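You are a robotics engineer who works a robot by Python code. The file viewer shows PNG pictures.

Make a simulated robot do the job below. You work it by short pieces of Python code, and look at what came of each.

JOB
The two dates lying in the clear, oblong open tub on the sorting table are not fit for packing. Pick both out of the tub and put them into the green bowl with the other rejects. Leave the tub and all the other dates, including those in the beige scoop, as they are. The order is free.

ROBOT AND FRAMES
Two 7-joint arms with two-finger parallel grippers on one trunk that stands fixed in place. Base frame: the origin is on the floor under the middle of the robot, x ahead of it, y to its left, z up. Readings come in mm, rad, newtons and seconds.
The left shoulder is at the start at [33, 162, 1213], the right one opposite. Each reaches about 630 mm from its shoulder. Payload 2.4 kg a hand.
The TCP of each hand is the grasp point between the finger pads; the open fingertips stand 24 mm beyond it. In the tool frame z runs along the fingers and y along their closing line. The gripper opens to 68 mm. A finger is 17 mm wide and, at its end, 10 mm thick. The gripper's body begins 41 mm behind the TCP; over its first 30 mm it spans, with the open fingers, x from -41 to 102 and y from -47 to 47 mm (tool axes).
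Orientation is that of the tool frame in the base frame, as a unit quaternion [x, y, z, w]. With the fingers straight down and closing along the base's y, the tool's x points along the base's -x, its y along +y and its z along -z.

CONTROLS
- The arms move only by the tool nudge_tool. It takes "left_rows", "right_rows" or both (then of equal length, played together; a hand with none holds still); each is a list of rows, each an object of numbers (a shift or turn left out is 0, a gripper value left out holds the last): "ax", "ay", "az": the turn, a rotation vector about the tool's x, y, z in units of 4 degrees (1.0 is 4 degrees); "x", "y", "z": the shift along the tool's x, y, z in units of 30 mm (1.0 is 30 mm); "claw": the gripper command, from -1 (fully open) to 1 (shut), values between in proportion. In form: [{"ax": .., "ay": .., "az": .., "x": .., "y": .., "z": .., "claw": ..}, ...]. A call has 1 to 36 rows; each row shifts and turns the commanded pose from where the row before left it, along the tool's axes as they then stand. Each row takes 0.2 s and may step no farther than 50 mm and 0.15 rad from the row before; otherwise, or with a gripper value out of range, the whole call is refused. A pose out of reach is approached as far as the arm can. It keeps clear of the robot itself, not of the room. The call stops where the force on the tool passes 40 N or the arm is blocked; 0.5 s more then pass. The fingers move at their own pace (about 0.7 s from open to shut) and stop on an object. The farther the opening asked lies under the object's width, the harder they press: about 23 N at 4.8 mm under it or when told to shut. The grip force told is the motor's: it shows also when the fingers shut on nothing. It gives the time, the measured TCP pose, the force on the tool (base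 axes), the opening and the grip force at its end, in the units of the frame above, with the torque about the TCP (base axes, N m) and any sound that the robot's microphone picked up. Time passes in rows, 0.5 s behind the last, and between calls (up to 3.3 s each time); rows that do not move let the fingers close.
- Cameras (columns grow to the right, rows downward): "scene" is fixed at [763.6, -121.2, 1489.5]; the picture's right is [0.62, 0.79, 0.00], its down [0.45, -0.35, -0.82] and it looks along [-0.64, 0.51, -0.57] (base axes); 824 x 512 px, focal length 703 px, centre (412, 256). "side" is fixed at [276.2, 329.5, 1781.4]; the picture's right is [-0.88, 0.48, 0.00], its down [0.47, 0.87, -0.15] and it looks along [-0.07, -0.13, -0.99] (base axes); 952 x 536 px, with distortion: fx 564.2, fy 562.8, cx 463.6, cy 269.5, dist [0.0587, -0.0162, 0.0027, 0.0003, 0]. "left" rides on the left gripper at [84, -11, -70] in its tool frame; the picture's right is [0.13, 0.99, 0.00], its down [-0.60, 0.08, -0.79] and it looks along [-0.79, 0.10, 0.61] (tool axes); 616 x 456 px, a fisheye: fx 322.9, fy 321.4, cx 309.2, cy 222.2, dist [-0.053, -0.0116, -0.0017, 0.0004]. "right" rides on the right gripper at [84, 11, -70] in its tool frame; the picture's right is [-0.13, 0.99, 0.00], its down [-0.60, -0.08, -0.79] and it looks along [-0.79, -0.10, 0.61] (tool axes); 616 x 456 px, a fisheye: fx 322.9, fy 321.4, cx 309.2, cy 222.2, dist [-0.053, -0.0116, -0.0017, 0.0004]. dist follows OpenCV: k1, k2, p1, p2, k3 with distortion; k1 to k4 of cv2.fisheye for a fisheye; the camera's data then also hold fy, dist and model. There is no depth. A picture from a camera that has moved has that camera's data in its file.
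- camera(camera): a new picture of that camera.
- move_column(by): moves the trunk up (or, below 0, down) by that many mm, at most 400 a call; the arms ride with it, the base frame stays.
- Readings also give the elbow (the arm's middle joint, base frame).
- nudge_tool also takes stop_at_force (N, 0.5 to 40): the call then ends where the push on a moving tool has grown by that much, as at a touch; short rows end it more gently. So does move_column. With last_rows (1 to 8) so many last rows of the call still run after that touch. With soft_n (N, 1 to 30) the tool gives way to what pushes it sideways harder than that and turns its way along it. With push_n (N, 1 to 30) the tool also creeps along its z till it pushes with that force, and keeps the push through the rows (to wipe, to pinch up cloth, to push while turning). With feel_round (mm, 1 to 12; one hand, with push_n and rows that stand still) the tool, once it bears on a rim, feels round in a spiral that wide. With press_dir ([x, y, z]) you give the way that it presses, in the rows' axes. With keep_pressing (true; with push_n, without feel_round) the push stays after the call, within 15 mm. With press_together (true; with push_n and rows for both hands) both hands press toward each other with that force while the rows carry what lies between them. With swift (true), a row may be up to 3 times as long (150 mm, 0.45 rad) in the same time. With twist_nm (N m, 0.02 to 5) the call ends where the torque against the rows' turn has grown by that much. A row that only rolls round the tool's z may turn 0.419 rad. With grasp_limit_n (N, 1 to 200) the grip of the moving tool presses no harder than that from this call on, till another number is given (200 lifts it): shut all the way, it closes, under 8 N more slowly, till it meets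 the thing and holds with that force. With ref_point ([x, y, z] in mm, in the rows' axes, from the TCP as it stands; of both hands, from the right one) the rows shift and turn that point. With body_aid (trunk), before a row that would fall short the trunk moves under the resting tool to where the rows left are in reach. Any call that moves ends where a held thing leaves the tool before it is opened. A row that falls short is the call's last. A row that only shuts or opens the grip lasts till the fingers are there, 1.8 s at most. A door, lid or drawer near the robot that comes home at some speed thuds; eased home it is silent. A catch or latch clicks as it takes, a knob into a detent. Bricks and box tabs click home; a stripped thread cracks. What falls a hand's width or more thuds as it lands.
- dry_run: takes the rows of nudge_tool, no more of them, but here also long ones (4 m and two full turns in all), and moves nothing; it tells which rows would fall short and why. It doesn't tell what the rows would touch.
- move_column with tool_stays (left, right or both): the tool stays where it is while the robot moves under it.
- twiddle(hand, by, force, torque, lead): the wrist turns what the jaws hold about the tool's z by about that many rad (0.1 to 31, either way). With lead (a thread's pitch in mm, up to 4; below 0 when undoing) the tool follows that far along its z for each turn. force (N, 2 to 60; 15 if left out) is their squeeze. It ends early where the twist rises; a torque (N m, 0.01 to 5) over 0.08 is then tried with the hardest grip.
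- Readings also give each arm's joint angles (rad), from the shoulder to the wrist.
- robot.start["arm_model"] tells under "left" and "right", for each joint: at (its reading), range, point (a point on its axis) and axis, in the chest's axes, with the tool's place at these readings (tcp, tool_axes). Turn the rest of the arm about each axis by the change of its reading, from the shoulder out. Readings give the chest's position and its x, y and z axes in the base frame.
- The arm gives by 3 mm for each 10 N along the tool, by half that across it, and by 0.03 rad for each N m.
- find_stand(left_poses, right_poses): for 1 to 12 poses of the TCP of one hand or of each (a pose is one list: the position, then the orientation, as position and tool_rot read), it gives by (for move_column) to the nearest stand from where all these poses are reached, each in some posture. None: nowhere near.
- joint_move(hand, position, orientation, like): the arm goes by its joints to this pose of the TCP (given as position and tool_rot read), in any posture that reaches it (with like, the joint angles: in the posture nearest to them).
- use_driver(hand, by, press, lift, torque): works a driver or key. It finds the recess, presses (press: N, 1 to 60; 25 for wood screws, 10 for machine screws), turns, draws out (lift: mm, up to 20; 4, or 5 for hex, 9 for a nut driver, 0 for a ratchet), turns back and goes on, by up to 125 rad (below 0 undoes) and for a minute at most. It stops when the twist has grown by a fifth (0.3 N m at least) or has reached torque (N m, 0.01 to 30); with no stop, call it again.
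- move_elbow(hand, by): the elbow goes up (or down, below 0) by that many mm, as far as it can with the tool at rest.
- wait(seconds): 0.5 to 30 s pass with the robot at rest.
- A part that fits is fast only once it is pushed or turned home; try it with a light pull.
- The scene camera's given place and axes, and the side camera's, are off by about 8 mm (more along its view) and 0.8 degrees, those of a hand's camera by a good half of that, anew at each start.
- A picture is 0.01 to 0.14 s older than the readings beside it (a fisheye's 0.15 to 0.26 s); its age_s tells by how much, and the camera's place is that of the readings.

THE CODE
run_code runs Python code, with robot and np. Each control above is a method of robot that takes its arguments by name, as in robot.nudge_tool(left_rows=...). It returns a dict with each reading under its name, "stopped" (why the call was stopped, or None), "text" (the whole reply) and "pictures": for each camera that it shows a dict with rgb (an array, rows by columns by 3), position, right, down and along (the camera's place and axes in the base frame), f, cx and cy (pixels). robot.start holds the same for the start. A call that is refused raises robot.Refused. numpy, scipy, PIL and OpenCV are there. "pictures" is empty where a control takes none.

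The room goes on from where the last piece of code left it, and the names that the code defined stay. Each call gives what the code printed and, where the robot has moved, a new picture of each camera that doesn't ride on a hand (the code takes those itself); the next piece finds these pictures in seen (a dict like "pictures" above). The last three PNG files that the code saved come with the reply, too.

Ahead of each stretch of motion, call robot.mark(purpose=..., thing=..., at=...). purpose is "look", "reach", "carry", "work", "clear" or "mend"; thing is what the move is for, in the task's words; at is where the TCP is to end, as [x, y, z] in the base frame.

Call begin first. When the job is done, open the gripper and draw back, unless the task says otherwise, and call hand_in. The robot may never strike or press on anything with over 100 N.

Request:
begin()

```text
The code runs in /workdir/runs/start0.
t: 0.0
left_position: [288.8, 324.3, 1223.4]
left_tool_rot: [0.001, 1.0, 0.0, 0.001]
left_wrist_force: [-0.1, -0.1, 0.0]
left_torque: [0.02, -0.03, -0.05]
left_opening: 68.1
left_finger_force: 0.1
left_joint angles: [-0.065, 2.082, 0.417, 1.686, 2.115, -1.754, 0.309]
left_elbow: [73.8, 365.4, 1334.4]
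right_position: [395.5, 10.2, 1147.4]
right_tool_rot: [0.001, 1.0, 0.0, 0.0]
right_wrist_force: [0.0, 0.1, 0.6]
right_torque: [0.03, 0.0, 0.01]
right_opening: 68.0
right_finger_force: 0.1
right_joint angles: [1.674, 0.11, -1.185, 1.213, -1.669, 1.951, -2.047]
right_elbow: [273.4, -165.1, 1234.4]
trunk travel left (down, up): [-427.0, 423.0]
chest position: [18.1, 1.8, 1214.1]
chest axes: [[0.9984, -0.0001, -0.0571], [0.0, 1.0, -0.0021], [0.0571, 0.0021, 0.9984]]
at 0 s; pictures: scene, side
```

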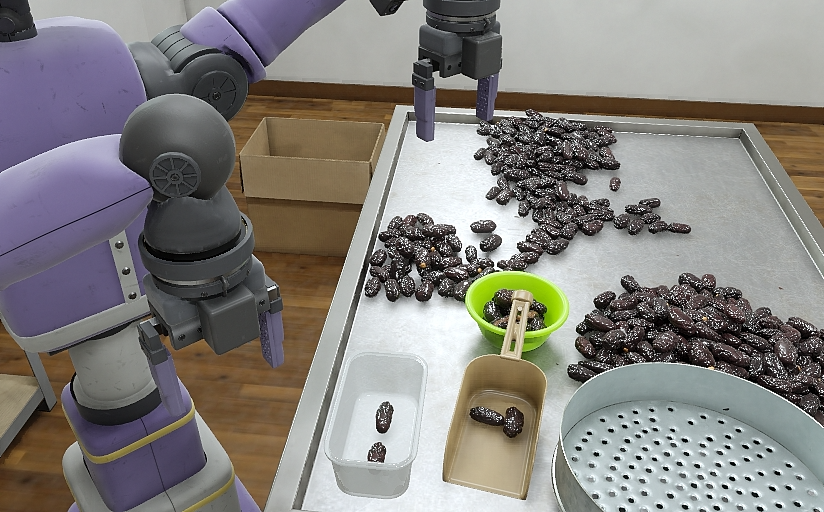

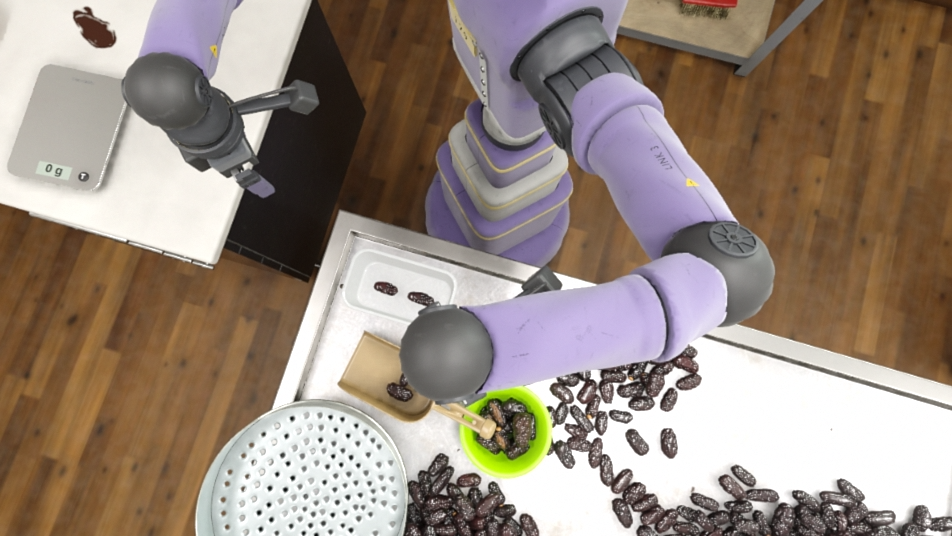

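```python
import cv2
from PIL import Image
print(robot.start.keys())
P0 = dict(robot.start['pictures'])
for c in ['left','right']:
    r = robot.camera(camera=c)
    P0[c] = r['pictures'][c]
for k,p in P0.items():
    print(k, {a:b for a,b in p.items() if a!='rgb'})
def crop(p, box, s, name):
    im = Image.fromarray(np.asarray(p['rgb']).astype(np.uint8)).crop(box)
    im = im.resize((int(im.width*s), int(im.height*s)), Image.BICUBIC)
    im.save(name)
crop(P0['scene'], (300,250,600,512), 4, 'a.png')
crop(P0['side'], (310,220,590,500), 4, 'b.png')
crop(P0['left'], (0,0,616,456), 2, 'c.png')
print(robot.start['arm_model'])
```

```text
dict_keys(['stopped', 'text', 't', 'left_position', 'left_tool_rot', 'left_wrist_force', 'left_torque', 'left_opening', 'left_finger_force', 'left_joint angles', 'left_elbow', 'right_position', 'right_tool_rot', 'right_wrist_force', 'right_torque', 'right_opening', 'right_finger_force', 'right_joint angles', 'right_elbow', 'trunk travel left (down, up)', 'chest position', 'chest axes', 'pictures', 'arm_model'])
scene {'position': array([ 763.6, -121.2, 1489.5]), 'right': array([0.6193, 0.7852, 0.    ]), 'down': array([ 0.4481, -0.3534, -0.8212]), 'along': array([-0.6448,  0.5085, -0.5707]), 'f': 703.4, 'cx': 412.0, 'cy': 256.0, 'age_s': 0.023}
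right {'position': array([ 312.9,   19.9, 1217. ]), 'right': array([ 0.1293,  0.9916, -0.0027]), 'down': array([ 0.6031, -0.0765,  0.794 ]), 'along': array([ 0.7871, -0.1043, -0.6079]), 'f': 322.9, 'cx': 309.2, 'cy': 222.2, 'fy': 321.4, 'dist': array([-0.053 , -0.0116, -0.0017,  0.0004]), 'model': 'fisheye', 'age_s': 0.194}
left {'position': array([ 206. ,  313.6, 1294.3]), 'right': array([-1.289e-01,  9.917e-01, -4.000e-04]), 'down': array([0.6047, 0.0789, 0.7926]), 'along': array([ 0.786 ,  0.102 , -0.6097]), 'f': 322.9, 'cx': 309.2, 'cy': 222.2, 'fy': 321.4, 'dist': array([-0.053 , -0.0116, -0.0017,  0.0004]), 'model': 'fisheye', 'age_s': 0.228}
side {'position': array([ 276.2,  329.5, 1781.4]), 'right': array([-0.8796,  0.4757,  0.    ]), 'down': array([ 0.4706,  0.8703, -0.1454]), 'along': array([-0.0692, -0.1279, -0.9894]), 'f': 564.2, 'cx': 463.6, 'cy': 269.5, 'fy': 562.8, 'dist': array([ 0.0587, -0.0162,  0.0027,  0.0003,  0.    ]), 'model': 'radial', 'age_s': 0.034}
{'left': {'at': [-0.06475, 2.08288, 0.41748, 1.68669, 2.11534, -1.7544, 0.30823], 'range': [[-1.15192, 2.96706], [-0.40143, 2.56563], [-2.56563, 2.56563], [0.03491, 2.51327], [-2.86234, 2.86234], [-2.00713, 2.00713], [-3.00197, 3.00197]], 'point': [[14.6, 98.5, 0.3], [14.6, 159.7, 0.5], [16.7, 222.1, 35.7], [46.1, 362.7, 125.7], [115.0, 363.7, 156.2], [253.8, 318.9, 192.0], [257.1, 319.1, 137.1]], 'axis': [[0.0001, -1.0, -0.0021], [0.9982, 0.0002, -0.0603], [-0.0294, -0.8707, -0.4909], [0.3566, 0.4497, -0.8189], [-0.9241, 0.2985, -0.2385], [-0.3021, -0.953, -0.0222], [-0.0612, -0.0039, 0.9981]], 'slides': [False, False, False, False, False, False, False], 'tcp': [263.9, 319.5, 26.3], 'tool_axes': [[-0.9981, -0.0004, -0.0612], [-0.0007, 1.0, 0.0038], [0.0612, 0.0039, -0.9981]]}, 'right': {'at': [1.67307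, 0.10943, -1.1856, 1.21318, -1.66784, 1.9511, -2.04762], 'range': [[-1.15192, 2.96706], [-0.40143, 2.56563], [-2.56563, 2.56563], [0.03491, 2.51327], [-2.86234, 2.86234], [-2.00713, 2.00713], [-3.00197, 3.00197]], 'point': [[14.7, -103.7, -0.1], [14.7, -164.8, -0.2], [85.6, -172.7, 7.4], [252.7, -166.8, 35.2], [304.8, -119.8, 62.4], [365.3, 4.0, 122.3], [368.6, 4.1, 67.4]], 'axis': [[0.0001, -1.0, -0.0021], [0.1064, 0.0021, -0.9943], [0.9884, -0.1093, 0.1056], [-0.1394, -0.3754, 0.9163], [0.4026, 0.8239, 0.3988], [-0.8869, 0.4589, -0.0527], [0.0608, 0.0028, -0.9981]], 'slides': [False, False, False, False, False, False, False], 'tcp': [375.4, 4.4, -43.4], 'tool_axes': [[-0.9982, 0.0, -0.0608], [-0.0002, 1.0, 0.0028], [0.0608, 0.0028, -0.9981]]}}
at 0 s; pictures: a.png, b.png, c.png
```

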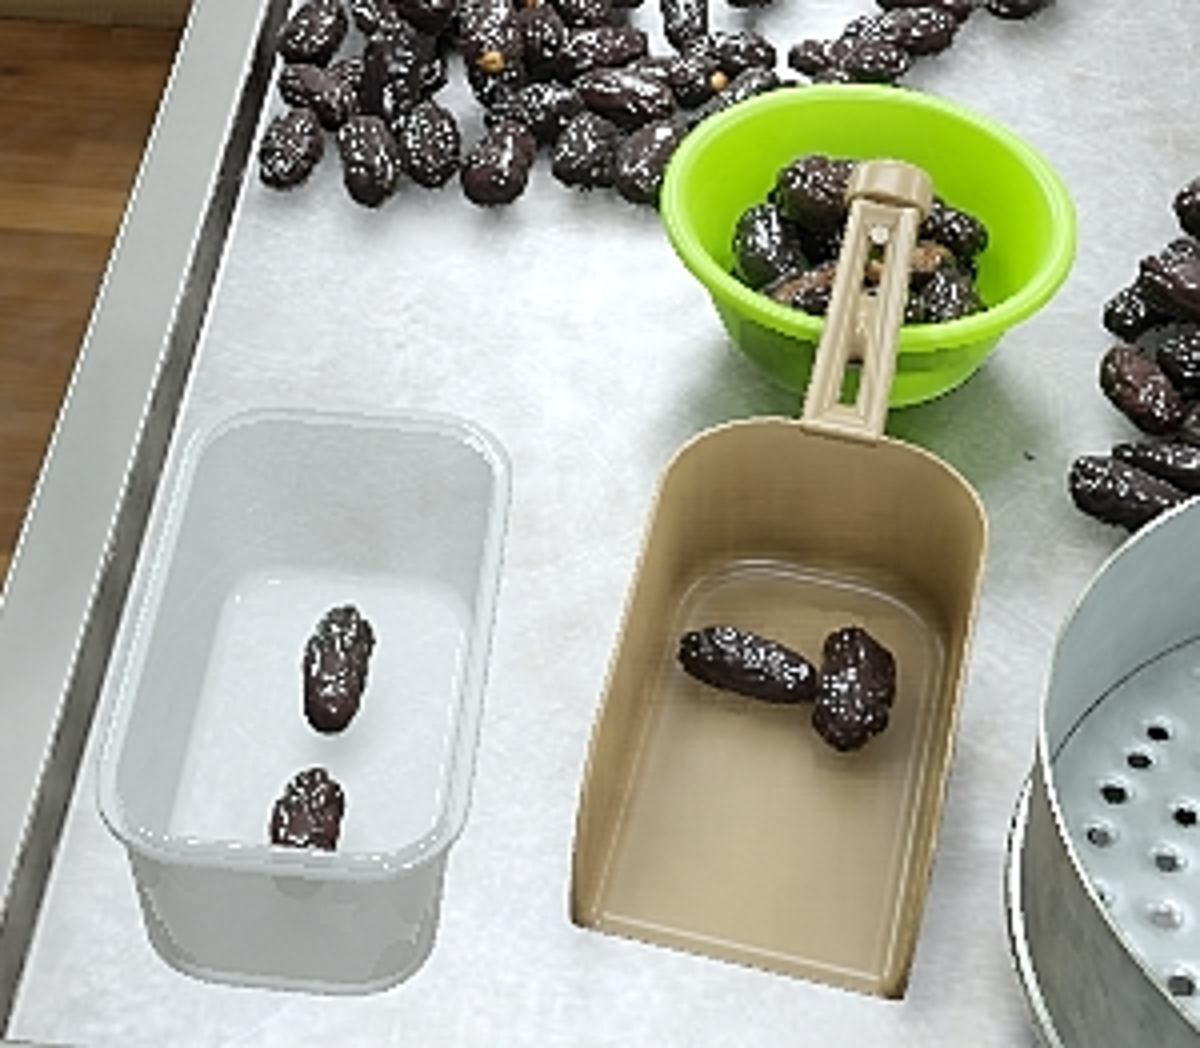

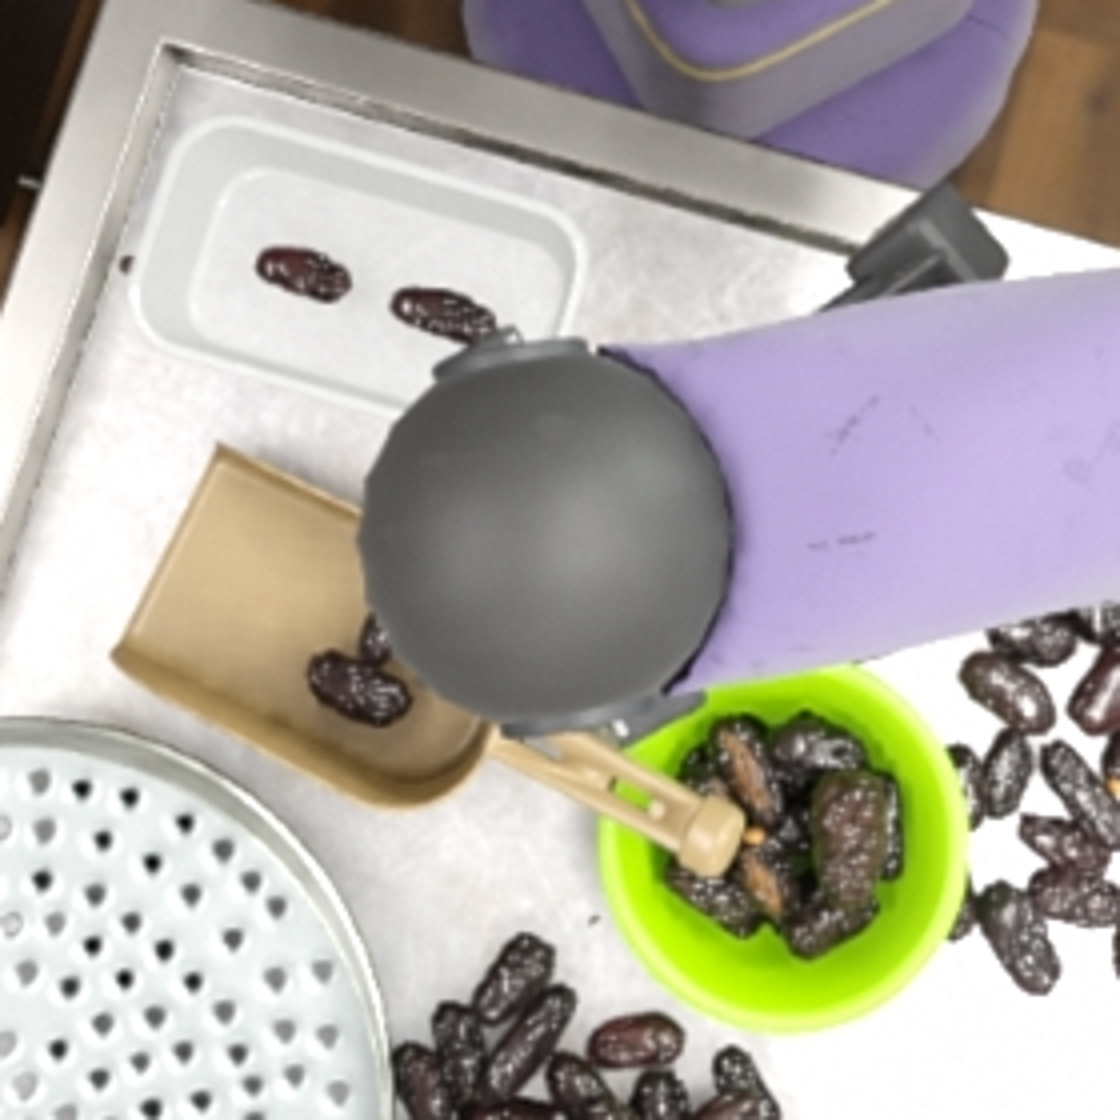

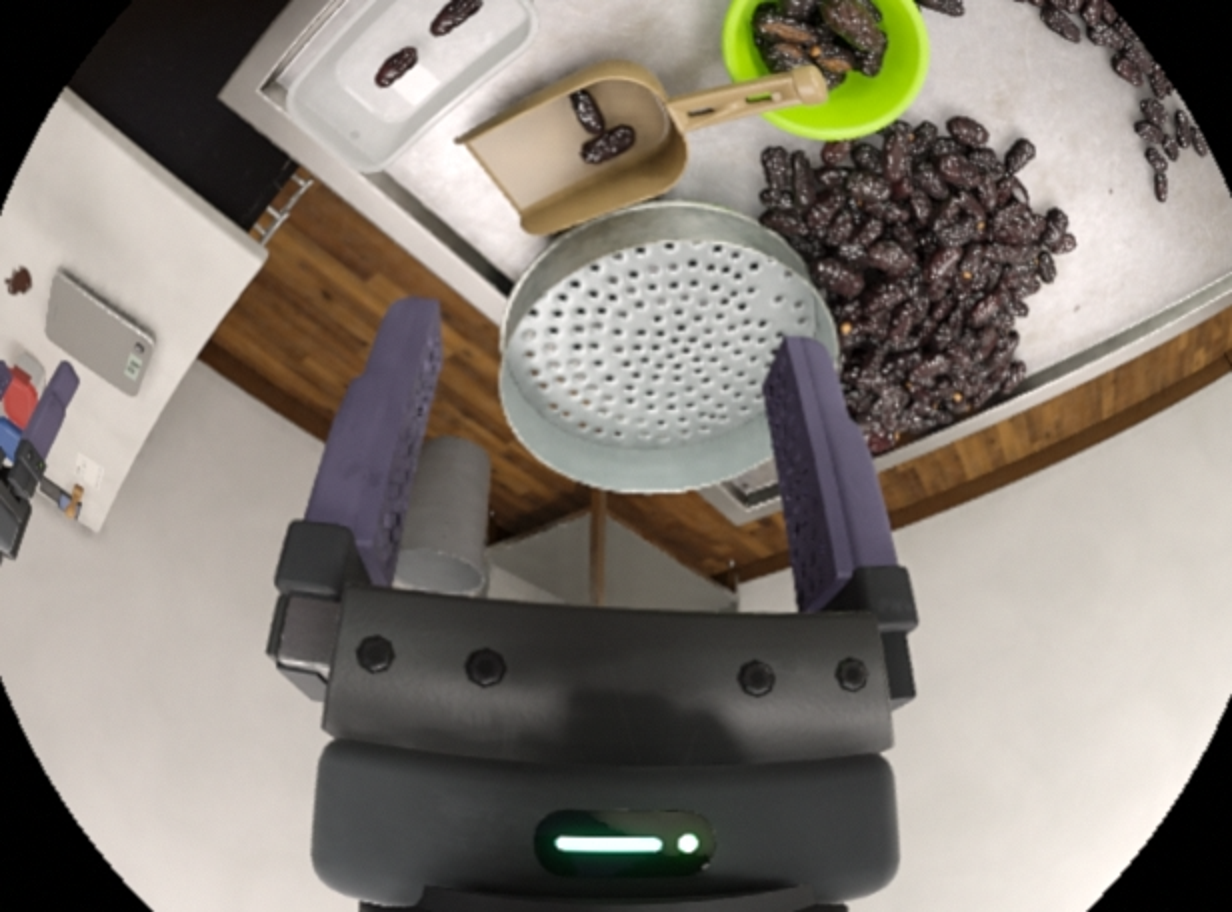

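```python
from scipy.spatial.transform import Rotation as Rot
def Kd(p):
    K = np.array([[p['f'],0,p['cx']],[0,p.get('fy',p['f']),p['cy']],[0,0,1.]])
    return K, p.get('dist',None), p.get('model',None)
def Rc(p): return np.stack([p['right'],p['down'],p['along']],1)
def ray(p,u,v):
    K,d,m = Kd(p)
    pt = np.array([[[u,v]]],float)
    if m=='fisheye': n = cv2.fisheye.undistortPoints(pt,K,np.array(d,float))[0,0]
    elif m: n = cv2.undistortPoints(pt,K,np.array(d,float))[0,0]
    else: n = np.array([(u-K[0,2])/K[0,0],(v-K[1,2])/K[1,1]])
    w = Rc(p)@np.array([n[0],n[1],1.]); return np.array(p['position'],float), w/np.linalg.norm(w)
def proj(p,X):
    K,d,m = Kd(p)
    X = np.atleast_2d(np.array(X,float)); Xc = (X-p['position'])@Rc(p)
    if m=='fisheye': return cv2.fisheye.projectPoints(Xc[None],np.zeros(3),np.zeros(3),K,np.array(d,float))[0][0]
    return cv2.projectPoints(Xc,np.zeros(3),np.zeros(3),K,np.array(d,float) if m else np.zeros(5))[0][:,0]
def tri(obs):
    A=np.zeros((3,3));b=np.zeros(3);rs=[]
    for p,u,v in obs:
        o,w=ray(p,u,v);M=np.eye(3)-np.outer(w,w);A+=M;b+=M@o;rs.append((o,M))
    X=np.linalg.solve(A,b)
    return X.round(1),[round(float(np.linalg.norm(M@(X-o))),1) for o,M in rs]
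def onz(p,u,v,z):
    o,w=ray(p,u,v);return (o+w*(z-o[2])/w[2]).round(1)
S=lambda x,y:(P0['scene'],300+x/4-.5,250+y/4-.5)
D=lambda x,y:(P0['side'],310+x/4-.5,220+y/4-.5)
L=lambda x,y:(P0['left'],x/2-.5,y/2-.5)
print('date1',tri([S(338,668),D(445,314),L(456,14)]))
print('date2',tri([S(305,825),D(304,273),L(396,66)]))
print('scoop date',tri([S(853,688),D(358,686),L(608,144)]))
print('scoop corner a',tri([S(575,922),D(219,446),L(457,141)]))
print('scoop corner b',tri([S(903,997),D(113,657),L(525,231)]))
print('handle end',tri([S(890,178),D(712,835),L(810,85)]))
print('bowl centre',tri([S(868,212),D(783,843),L(826,42)]))
crop(P0['right'], (0,0,616,456), 2, 'c.png')
```

```text
date1 (array([300. , 214.6, 864.1]), [9.6, 6.1, 9.8])
date2 (array([341.3, 172.5, 865.2]), [9.3, 5.2, 8.5])
scoop date (array([398. , 328.4, 865.8]), [9.8, 6.3, 8.8])
scoop corner a (array([406.2, 216.6, 857.2]), [10.5, 7.1, 10.2])
scoop corner b (array([480.1, 270.4, 862.4]), [14.1, 8.2, 12.9])
handle end (array([300. , 433.9, 943.1]), [9.7, 6.8, 8.5])
bowl centre (array([277.9, 451.9, 905.1]), [10.0, 8.5, 7.9])
at 0 s; pictures: c.png
```

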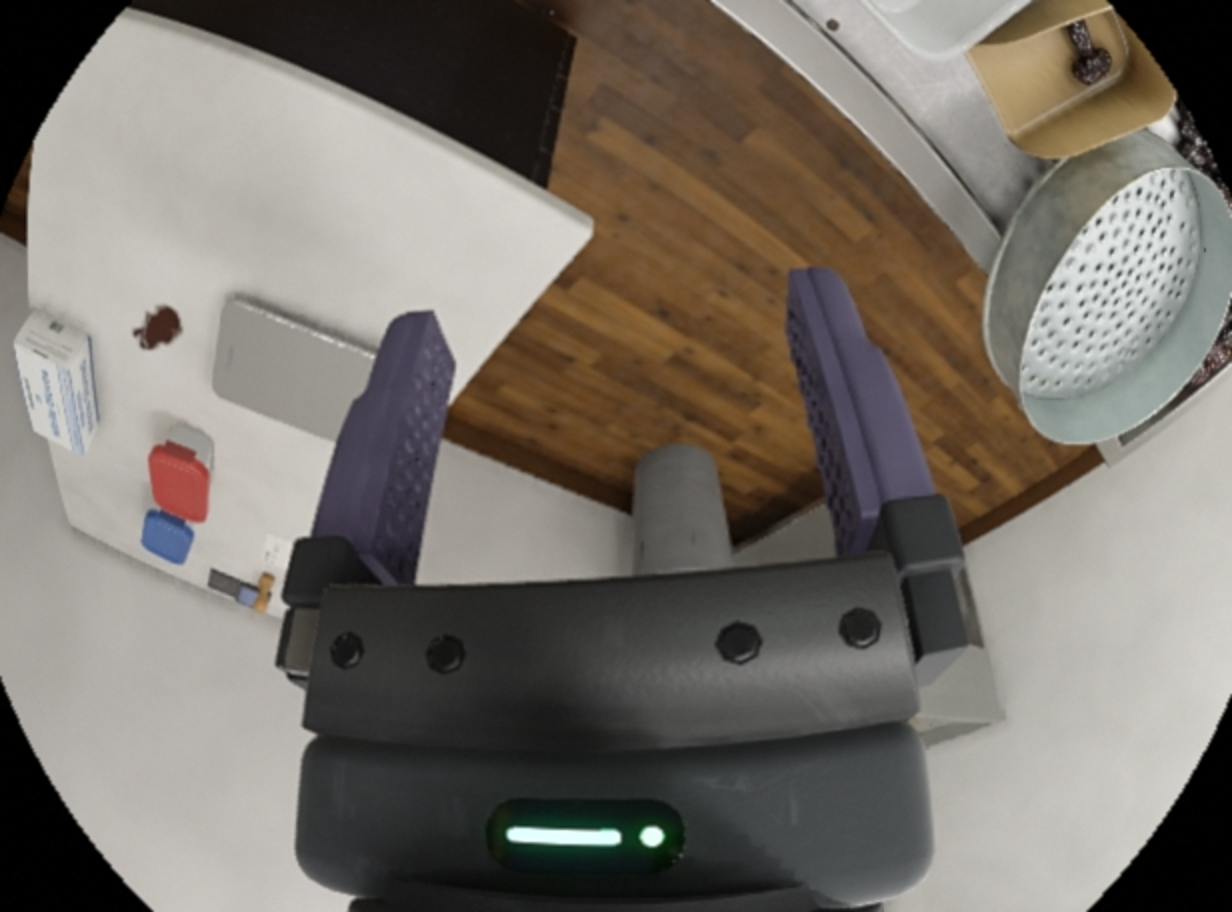

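```python
from PIL import ImageDraw
def gcrop(p, box, s, name=None, pts=None, step=10, lines=None):
    im = Image.fromarray(np.asarray(p['rgb']).astype(np.uint8)).crop(box)
    im = im.resize((int(im.width*s), int(im.height*s)), Image.BICUBIC)
    d = ImageDraw.Draw(im)
    T=lambda u,v:((u+.5-box[0])*s,(v+.5-box[1])*s)
    for u in range((box[0]//step+1)*step, box[2], step):
        x=T(u,0)[0]; d.line([(x,0),(x,8)],fill=(255,0,0)); d.text((x+2,8),str(u),fill=(255,0,0))
    for v in range((box[1]//step+1)*step, box[3], step):
        y=T(0,v)[1]; d.line([(0,y),(8,y)],fill=(255,0,0)); d.text((10,y-4),str(v),fill=(255,0,0))
    if pts is not None:
        for u,v in pts:
            x,y=T(u,v); d.ellipse([x-2,y-2,x+2,y+2],outline=(255,0,0),fill=(255,255,0))
    for l in (lines or []):
        d.line([T(*q) for q in l],fill=(255,0,0),width=1)
    if name: im.save(name)
    return im
def tool(r,h): return np.array(r[h+'_position'],float), Rot.from_quat(r[h+'_tool_rot']).as_matrix()
def tips(r,h,op=68):
    t,R=tool(r,h)
    return np.array([t+R@np.array([x,sy*(op/2+y),24]) for sy in(-1,1) for x in(-8.5,8.5) for y in (0,10)])
s0=robot.start
ims=[gcrop(P0['scene'],(400,50,520,150),7,pts=proj(P0['scene'],tips(s0,'left'))),
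gcrop(P0['scene'],(140,300,300,440),5,pts=proj(P0['scene'],tips(s0,'right')))]
W=Image.new('RGB',(1640,700));W.paste(ims[0],(0,0));W.paste(ims[1],(840,0));W.save('a.png')
gcrop(P0['side'],(190,110,310,220),8,'b.png',pts=proj(P0['side'],tips(s0,'right')))
gcrop(P0['left'],(130,120,480,340),4,'c.png',pts=proj(P0['left'],tips(s0,'left')),step=20)
```

```text
at 0 s; pictures: a.png, b.png, c.png
```

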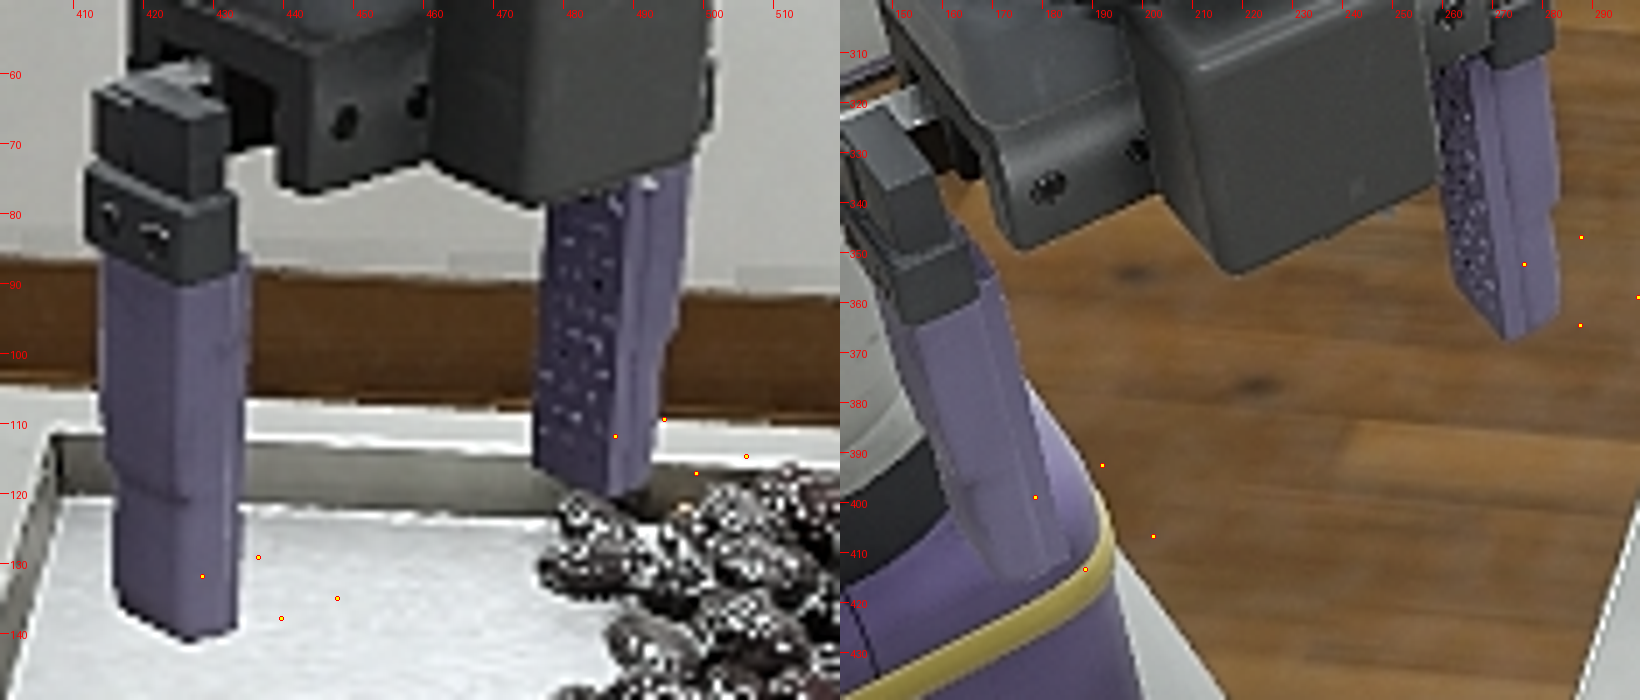

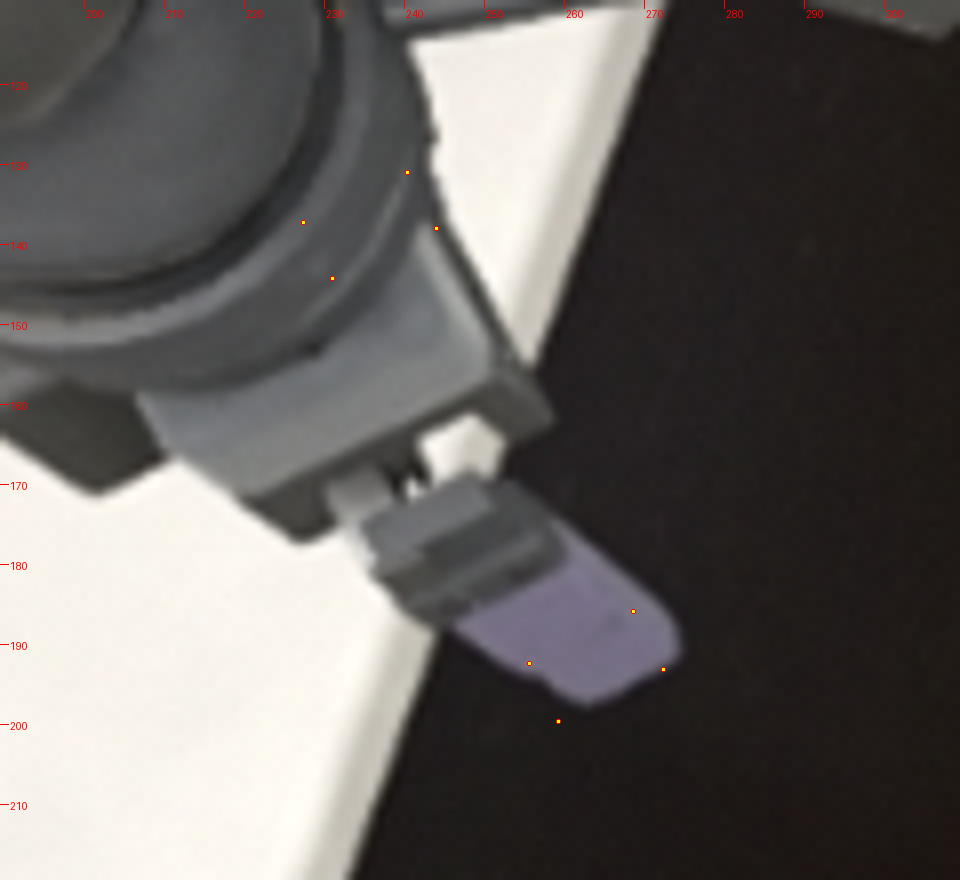

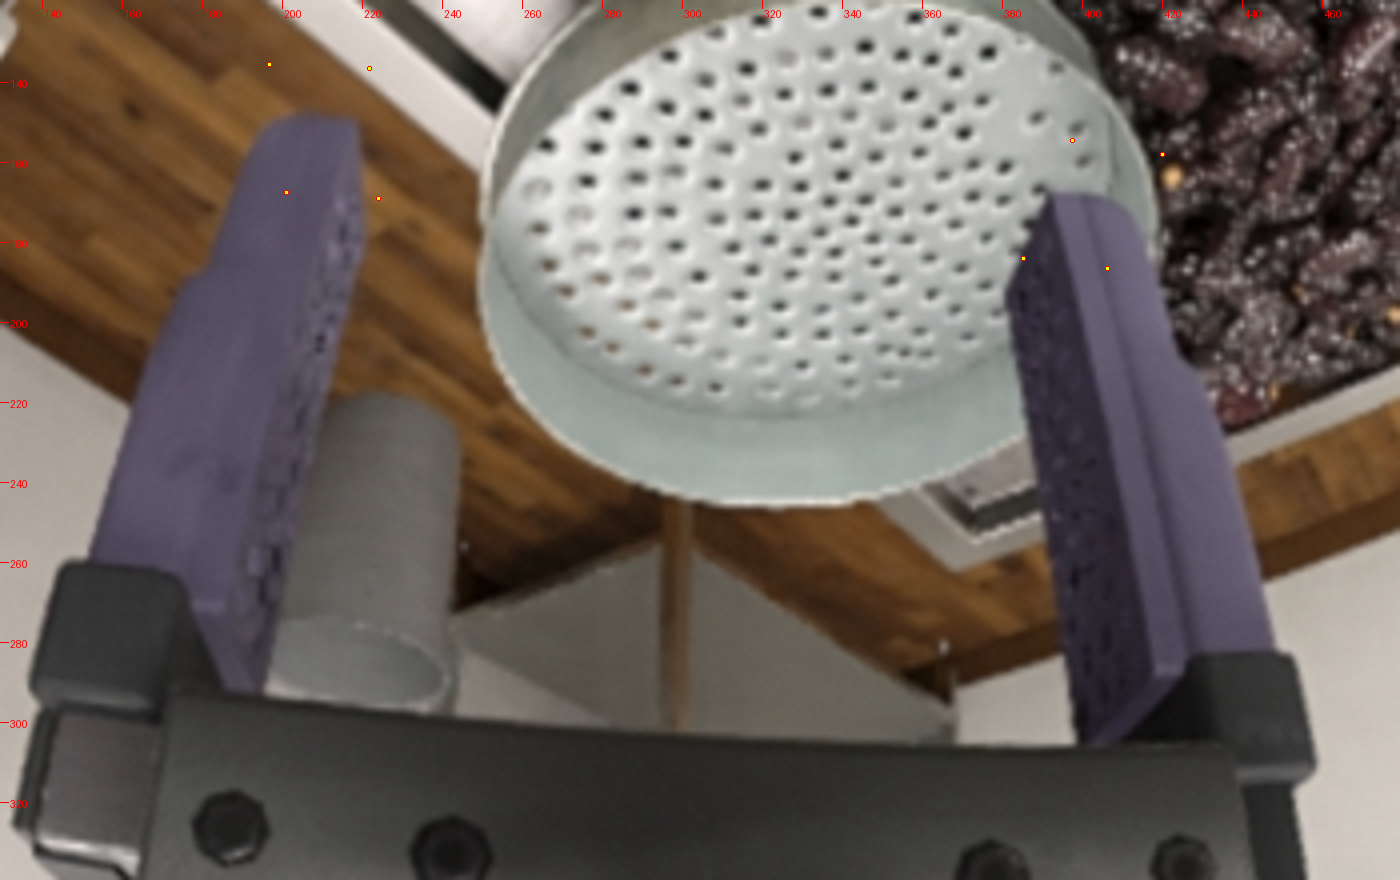

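```python
gcrop(P0['left'],(100,0,360,140),6,'a.png')
gcrop(P0['side'],(310,200,490,430),6,'b.png')
gcrop(P0['scene'],(290,330,560,512),6,'c.png')
```

```text
at 0 s; pictures: a.png, b.png, c.png
```

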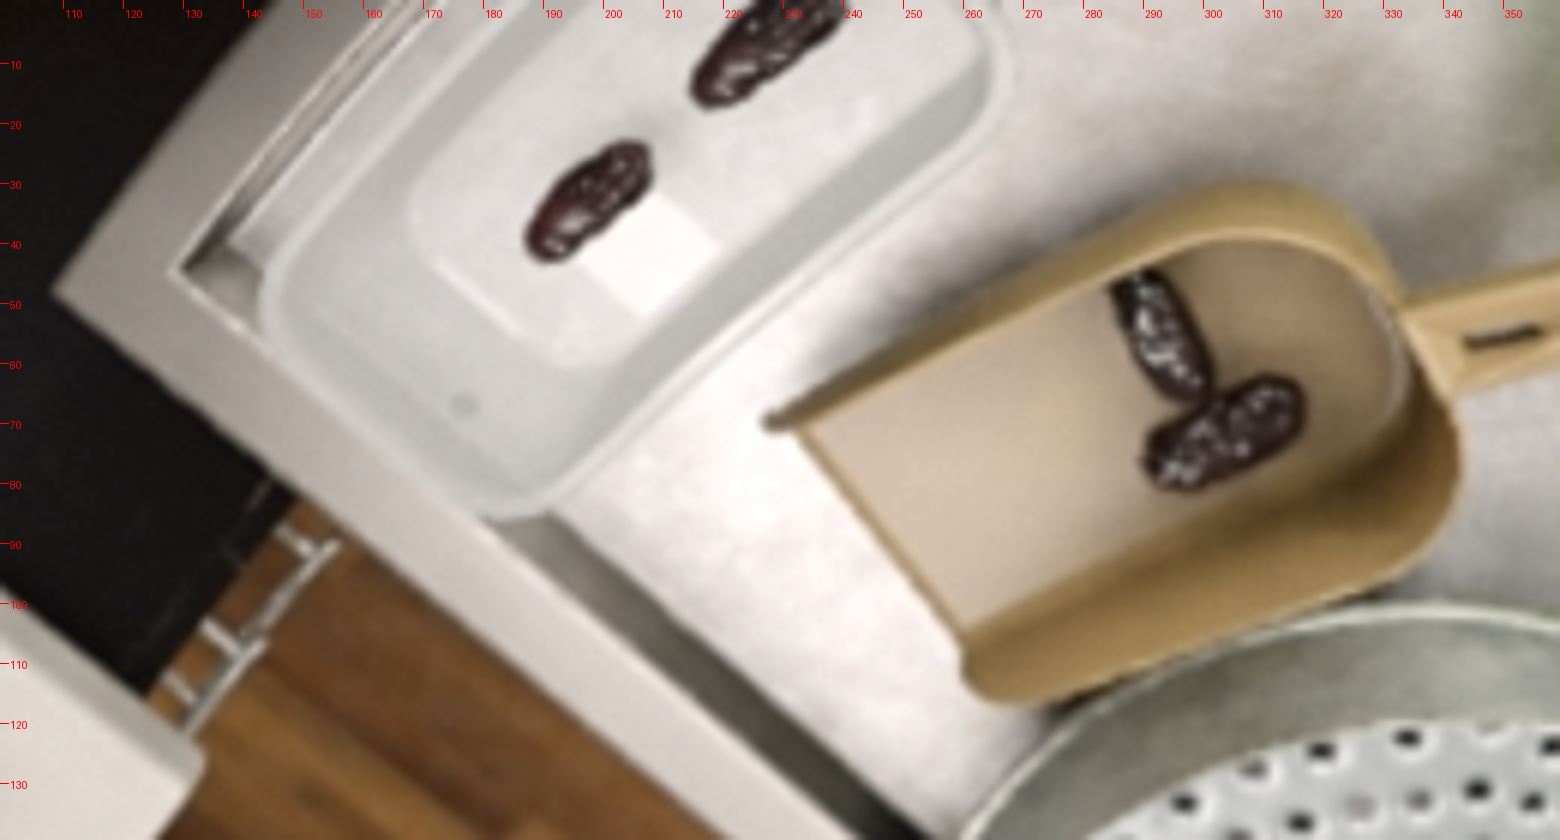

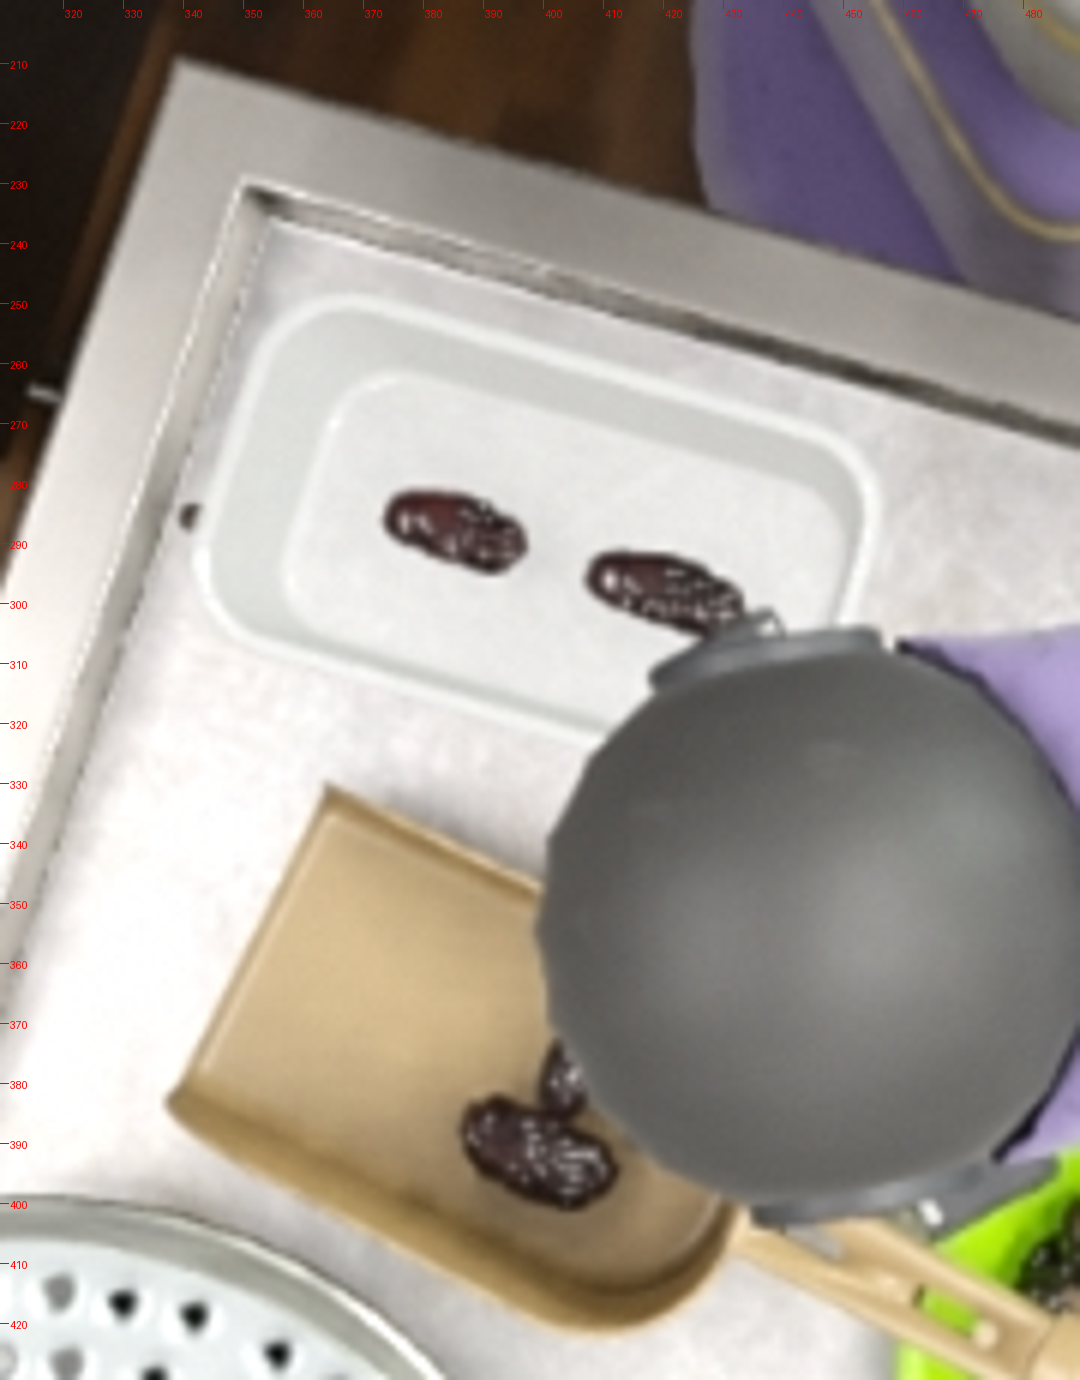

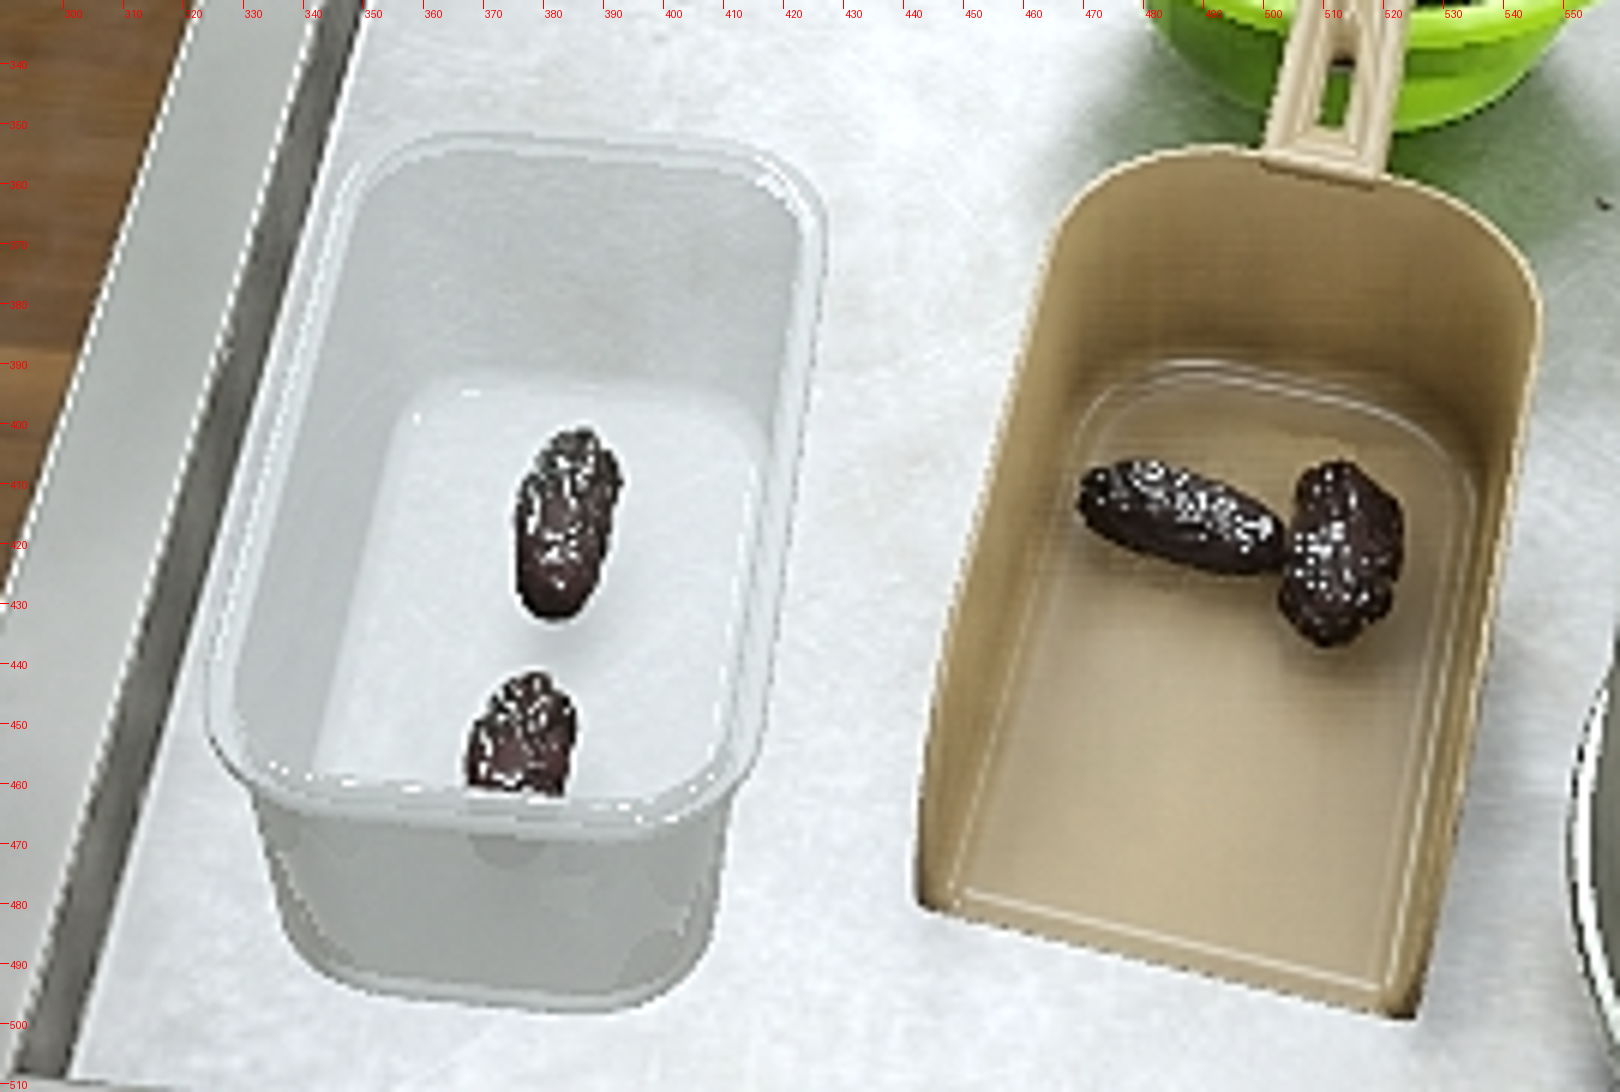

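```python
from scipy.optimize import least_squares
def C(cam,x0,y0,s,ox=0): return lambda x,y:(cam,x0+(x-ox)/s-.5,y0+y/s-.5)
PICS={k:(k,P0[k]) for k in P0}   # id -> (camera name, picture)
s4=C('scene',300,250,4); d4=C('side',310,220,4); l2=C('left',0,0,2); r2=C('right',0,0,2)
l6=C('left',100,0,6); d6=C('side',310,200,6); s6=C('scene',290,330,6)
s1=C('scene',0,0,1); d1=C('side',0,0,1)
sa=C('scene',400,50,7); sb=C('scene',140,300,5,840); db=C('side',190,110,8); lc=C('left',130,120,4)
def tp(r,h,v):
    t,R=tool(r,h);return t+R@np.array(v,float)
known=[(tp(s0,'left',[8.5,-44,24]),sa(114,603),2),(tp(s0,'left',[-8.5,-44,24]),sa(190,647),2),(tp(s0,'left',[-8.5,-34,24]),sa(239,628),1.5),
(tp(s0,'left',[8.5,34,24]),sa(533,463),1.5),(tp(s0,'left',[-8.5,34,24]),sa(612,500),1.5),(tp(s0,'left',[-8.5,44,24]),sa(655,485),2),
(tp(s0,'right',[8.5,34,24]),sb(1453,281),2),(tp(s0,'right',[-8.5,34,24]),sb(1508,342),2),(tp(s0,'right',[-8.5,44,24]),sb(1562,316),2),
(tp(s0,'right',[-8.5,-44,24]),sb(1005,590),3),(tp(s0,'right',[-8.5,-34,24]),sb(1070,560),3),
(tp(s0,'right',[-8.5,44,24]),db(582,712),1.5),(tp(s0,'right',[8.5,44,24]),db(686,659),1.5),
(tp(s0,'left',[8.5,-34,24]),lc(357,120),2),(tp(s0,'left',[-8.5,-34,24]),lc(366,238),4),(tp(s0,'left',[8.5,34,24]),lc(1052,194),2),(tp(s0,'left',[-8.5,34,24]),lc(1005,295),3),
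(tp(s0,'right',[8.5,-34,24]),r2(433,310),2),(tp(s0,'right',[-8.5,-34,24]),r2(456,364),3),(tp(s0,'right',[8.5,34,24]),r2(790,270),2),(tp(s0,'right',[-8.5,34,24]),r2(785,330),4)]
tracks={
'date1':[s6(565,523),d6(668,594),l6(768,35)],
'date2':[d6(455,532),l6(589,201),s6(518,768)],
'sdate':[s6(1340,553),d6(540,1151),l6(1224,433),r2(1092,66)],
'sdate2':[s6(1183,517),l6(1162,330)],
'tabcorner':[d6(175,57),l6(50,292)],
'tabinner':[d6(243,181),l6(176,271)],
'spot':[d6(191,517),l6(464,404),r2(833,24)],
'scoopA':[s6(920,905),d6(328,786),l6(765,422)],
'handle':[s4(890,178),d4(712,835),l2(810,85)],
'orange':[d4(755,835),l2(816,52)],
'speck':[s4(1029,456),d4(594,918)],
'whitecorner':[d1(213,265),l6(205,760),r2(592,226)],
'stain':[d1(95,30),l2(19,281),r2(160,326)],
'd3':[s1(483,226),d1(669,443)],
'd4':[s1(491,242),d1(637,442)],
}
sig={'scene':(6,.7),'side':(6,.7),'left':(3,.4),'right':(3,.4)}
cams=list(sig)
def corr(p,c):
    q=dict(p);R=Rc(p);R2=R@Rot.from_rotvec(np.radians(c[3:])).as_matrix()
    q['position']=np.array(p['position'])+R@c[:3];q['right'],q['down'],q['along']=R2.T;return q
def BA(verbose=True):
    names=list(tracks)
    X0=[tri([(PICS[i][1],u,v) for i,u,v in tracks[n]])[0] for n in names]
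    def res(x,show=False):
        cc={c:x[6*i:6*i+6] for i,c in enumerate(cams)}
        Q={i:corr(p,cc[c]) for i,(c,p) in PICS.items()}
        out=[]
        for c in cams: out+=list(cc[c][:3]/(sig[c][0]*np.array([1,1,1.5])))+list(cc[c][3:]/sig[c][1])
        for X,(i,u,v),s in known:
            e=proj(Q[i],X)[0]-[u,v];out+=list(e/s)
            if show: print('k',i,e.round(1),end='; ')
        for j,n in enumerate(names):
            X=x[24+3*j:27+3*j];es=[proj(Q[i],X)[0]-[u,v] for i,u,v in tracks[n]]
            for e in es: out+=list(e/.8)
            if show: print('\n',n,X.round(1),np.round(es,1).tolist(),end='')
        return np.array(out)
    s=least_squares(res,np.r_[np.zeros(24),np.ravel(X0)],loss='soft_l1',f_scale=1.5)
    res(s.x,verbose)
    cc={c:s.x[6*i:6*i+6] for i,c in enumerate(cams)}
    print('\n',{c:v.round(2) for c,v in cc.items()})
    return cc,{n:s.x[24+3*j:27+3*j] for j,n in enumerate(names)}
CC,PT=BA()
Q={i:corr(p,CC[c]) for i,(c,p) in PICS.items()}
def sdrr(xy,cx,cy,th,a,b,r):
    d=xy-[cx,cy];u=d@[np.cos(th),np.sin(th)];v=d@[-np.sin(th),np.cos(th)]
    qx=np.abs(u)-a+r;qy=np.abs(v)-b+r
    return np.hypot(np.maximum(qx,0),np.maximum(qy,0))+np.minimum(np.maximum(qx,qy),0)-r
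rim=[s6(*q) for q in [(480,131),(600,137),(720,143),(790,168),(826,225),(818,350),(795,550),(770,720),(745,785),(690,828),(620,842),(480,832),(340,820),(260,790),(212,730),(208,660),(245,500),(290,320),(330,200),(385,148)]]+\
[d6(*q) for q in [(345,291),(450,312),(600,355),(800,415),(860,452),(881,510),(860,600),(590,742),(450,705),(270,652),(210,610),(193,555),(220,450),(255,350),(290,308)]]+\
[l6(*q) for q in [(258,315),(290,225),(400,90),(300,385),(400,460),(500,520),(560,505),(700,390),(850,255),(980,140),(1013,60)]]
def onzf(p,u,v,z):
    o,w=ray(p,u,v);return o+w*(z-o[2])/w[2]
def fitrr(pts,x0):
    f=lambda x: sdrr(np.array([onzf(Q[i],u,v,x[6])[:2] for i,u,v in pts]),*x[:6])
    s=least_squares(f,x0,loss='soft_l1');print(s.x.round(2),np.degrees(s.x[2]),f(s.x).round(1));return s.x
RIM=fitrr(rim,[320,195,-.8,80,50,20,920])
flo=[s6(*q) for q in [(470,372),(600,378),(700,388),(755,430),(395,420),(355,580),(320,740),(320,960),(400,998),(560,1012),(650,1003),(705,950)]]+[d6(*q) for q in [(400,367),(600,420),(790,475),(843,530),(330,415),(300,500),(282,575),(320,640),(500,695)]]+[l6(*q) for q in [(408,210),(470,100),(450,290),(570,370),(750,230),(900,115),(980,40)]]
FLO=fitrr(flo,[320,195,-.8,70,40,20,855])
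```

```text
k scene [-0.  -0.4]; k scene [ 0.2 -0.6]; k scene [ 1.2 -0.7]; k scene [-0.7 -0.4]; k scene [-0.6 -0.3]; k scene [ 0.4 -0.6]; k scene [-0.5  0.3]; k scene [-0.4  0.5]; k scene [ 0.5 -0.1]; k scene [ 0.4 -0.2]; k scene [ 1.1 -0.9]; k side [ 0.1 -0.1]; k side [ 0.1 -0.1]; k left [ 1.  -0.3]; k left [1.1 1.1]; k left [-0.7 -1.5]; k left [-1.   1.3]; k right [ 0.6 -0.8]; k right [1.8 1.9]; k right [-1.3 -0.2]; k right [-0.6  2.7]; 
 date1 [301.9 219.  862.7] [[0.2, 0.1], [0.3, -0.1], [-0.2, 0.1]]
 date2 [344.8 176.5 863. ] [[0.4, -0.0], [-0.5, -0.1], [0.4, 0.1]]
 sdate [401.6 333.2 862.2] [[-0.3, 0.4], [-0.3, 0.1], [0.0, -0.3], [0.9, 0.0]]
 sdate2 [375.6 315.7 862.4] [[-0.2, 0.1], [0.2, 0.2]]
 tabcorner [351.9  23.5 869.1] [[-0.0, 0.0], [-0.0, -0.0]]
 tabinner [351.8  63.5 867.7] [[-0.1, 0.4], [-0.3, -0.3]]
 spot [407.6 136.3 849.6] [[0.5, 0.2], [-0.2, 0.0], [-0.1, 0.3]]
 scoopA [409.2 219.5 855. ] [[0.3, -0.2], [-0.9, 0.1], [-0.1, -1.1]]
 handle [302.9 438.8 940.7] [[-0.6, 0.3], [0.1, -0.1], [0.4, 0.6]]
 orange [290.6 452.8 892.4] [[-0.1, -0.0], [0.1, -0.1]]
 speck [362.  455.7 854.3] [[-0.1, 0.0], [-0.0, 0.1]]
 whitecorner [616.8 -39.9 730.6] [[-0.1, -0.3], [0.4, 0.9], [-0.0, -0.7]]
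 stain [ 609.4 -551.9  751.9] [[0.1, 0.0], [0.5, 0.0], [-0.3, 0.1]]
 d3 [ 69.6 597.9 865.3] [[0.4, 0.0], [0.1, -0.3]]
 d4 [112.4 574.3 865.6] [[-0.1, -0.0], [-0.0, 0.1]]
 {'scene': array([ 6.71, -5.03, -2.42, -0.18,  0.5 , -0.17]), 'side': array([-0.27, -0.43,  3.53, -0.19, -0.36,  0.14]), 'left': array([ 1.09, -3.9 , -3.57,  0.12,  0.28, -0.15]), 'right': array([ 2.13,  1.95, -0.07,  0.47,  0.14,  0.58])}
[ 3.2338e+02  1.9637e+02 -7.8000e-01  8.4730e+01  4.9520e+01  2.7610e+01
  9.1585e+02] -44.494392774002556 [-0.6  0.3  1.5  1.8  0.1  0.3  0.5 -0.2  0.4  1.   0.4  0.5  0.6 -0.7
 -1.1 -0.2  0.6  1.1 -0.2 -0.1 -0.1  0.4  0.2 -0.7 -0.4 -0.6 -0.9 -3.1
 -2.4 -2.8 -1.9 -0.7  0.2 -0.1  0.4  0.  -0.2  1.  -0.1 -1.3  0.8 -0.
  1.6  0.7 -0.7  0.2]
[ 3.2247e+02  1.9722e+02 -7.7000e-01  7.6360e+01  3.9340e+01  2.4140e+01
  8.5551e+02] -43.911258063270374 [ 0.7 -0.1  0.6  0.  -0.1 -0.5 -0.4 -0.7  0.2  0.3  1.2  0.3  1.6  0.7
 -0.2 -1.9 -0.8 -0.7 -0.3  0.   0.5 -0.7  2.6  0.   1.  -2.9 -0.2 -0.7]
at 0 s; pictures: none, as the robot has not moved
```

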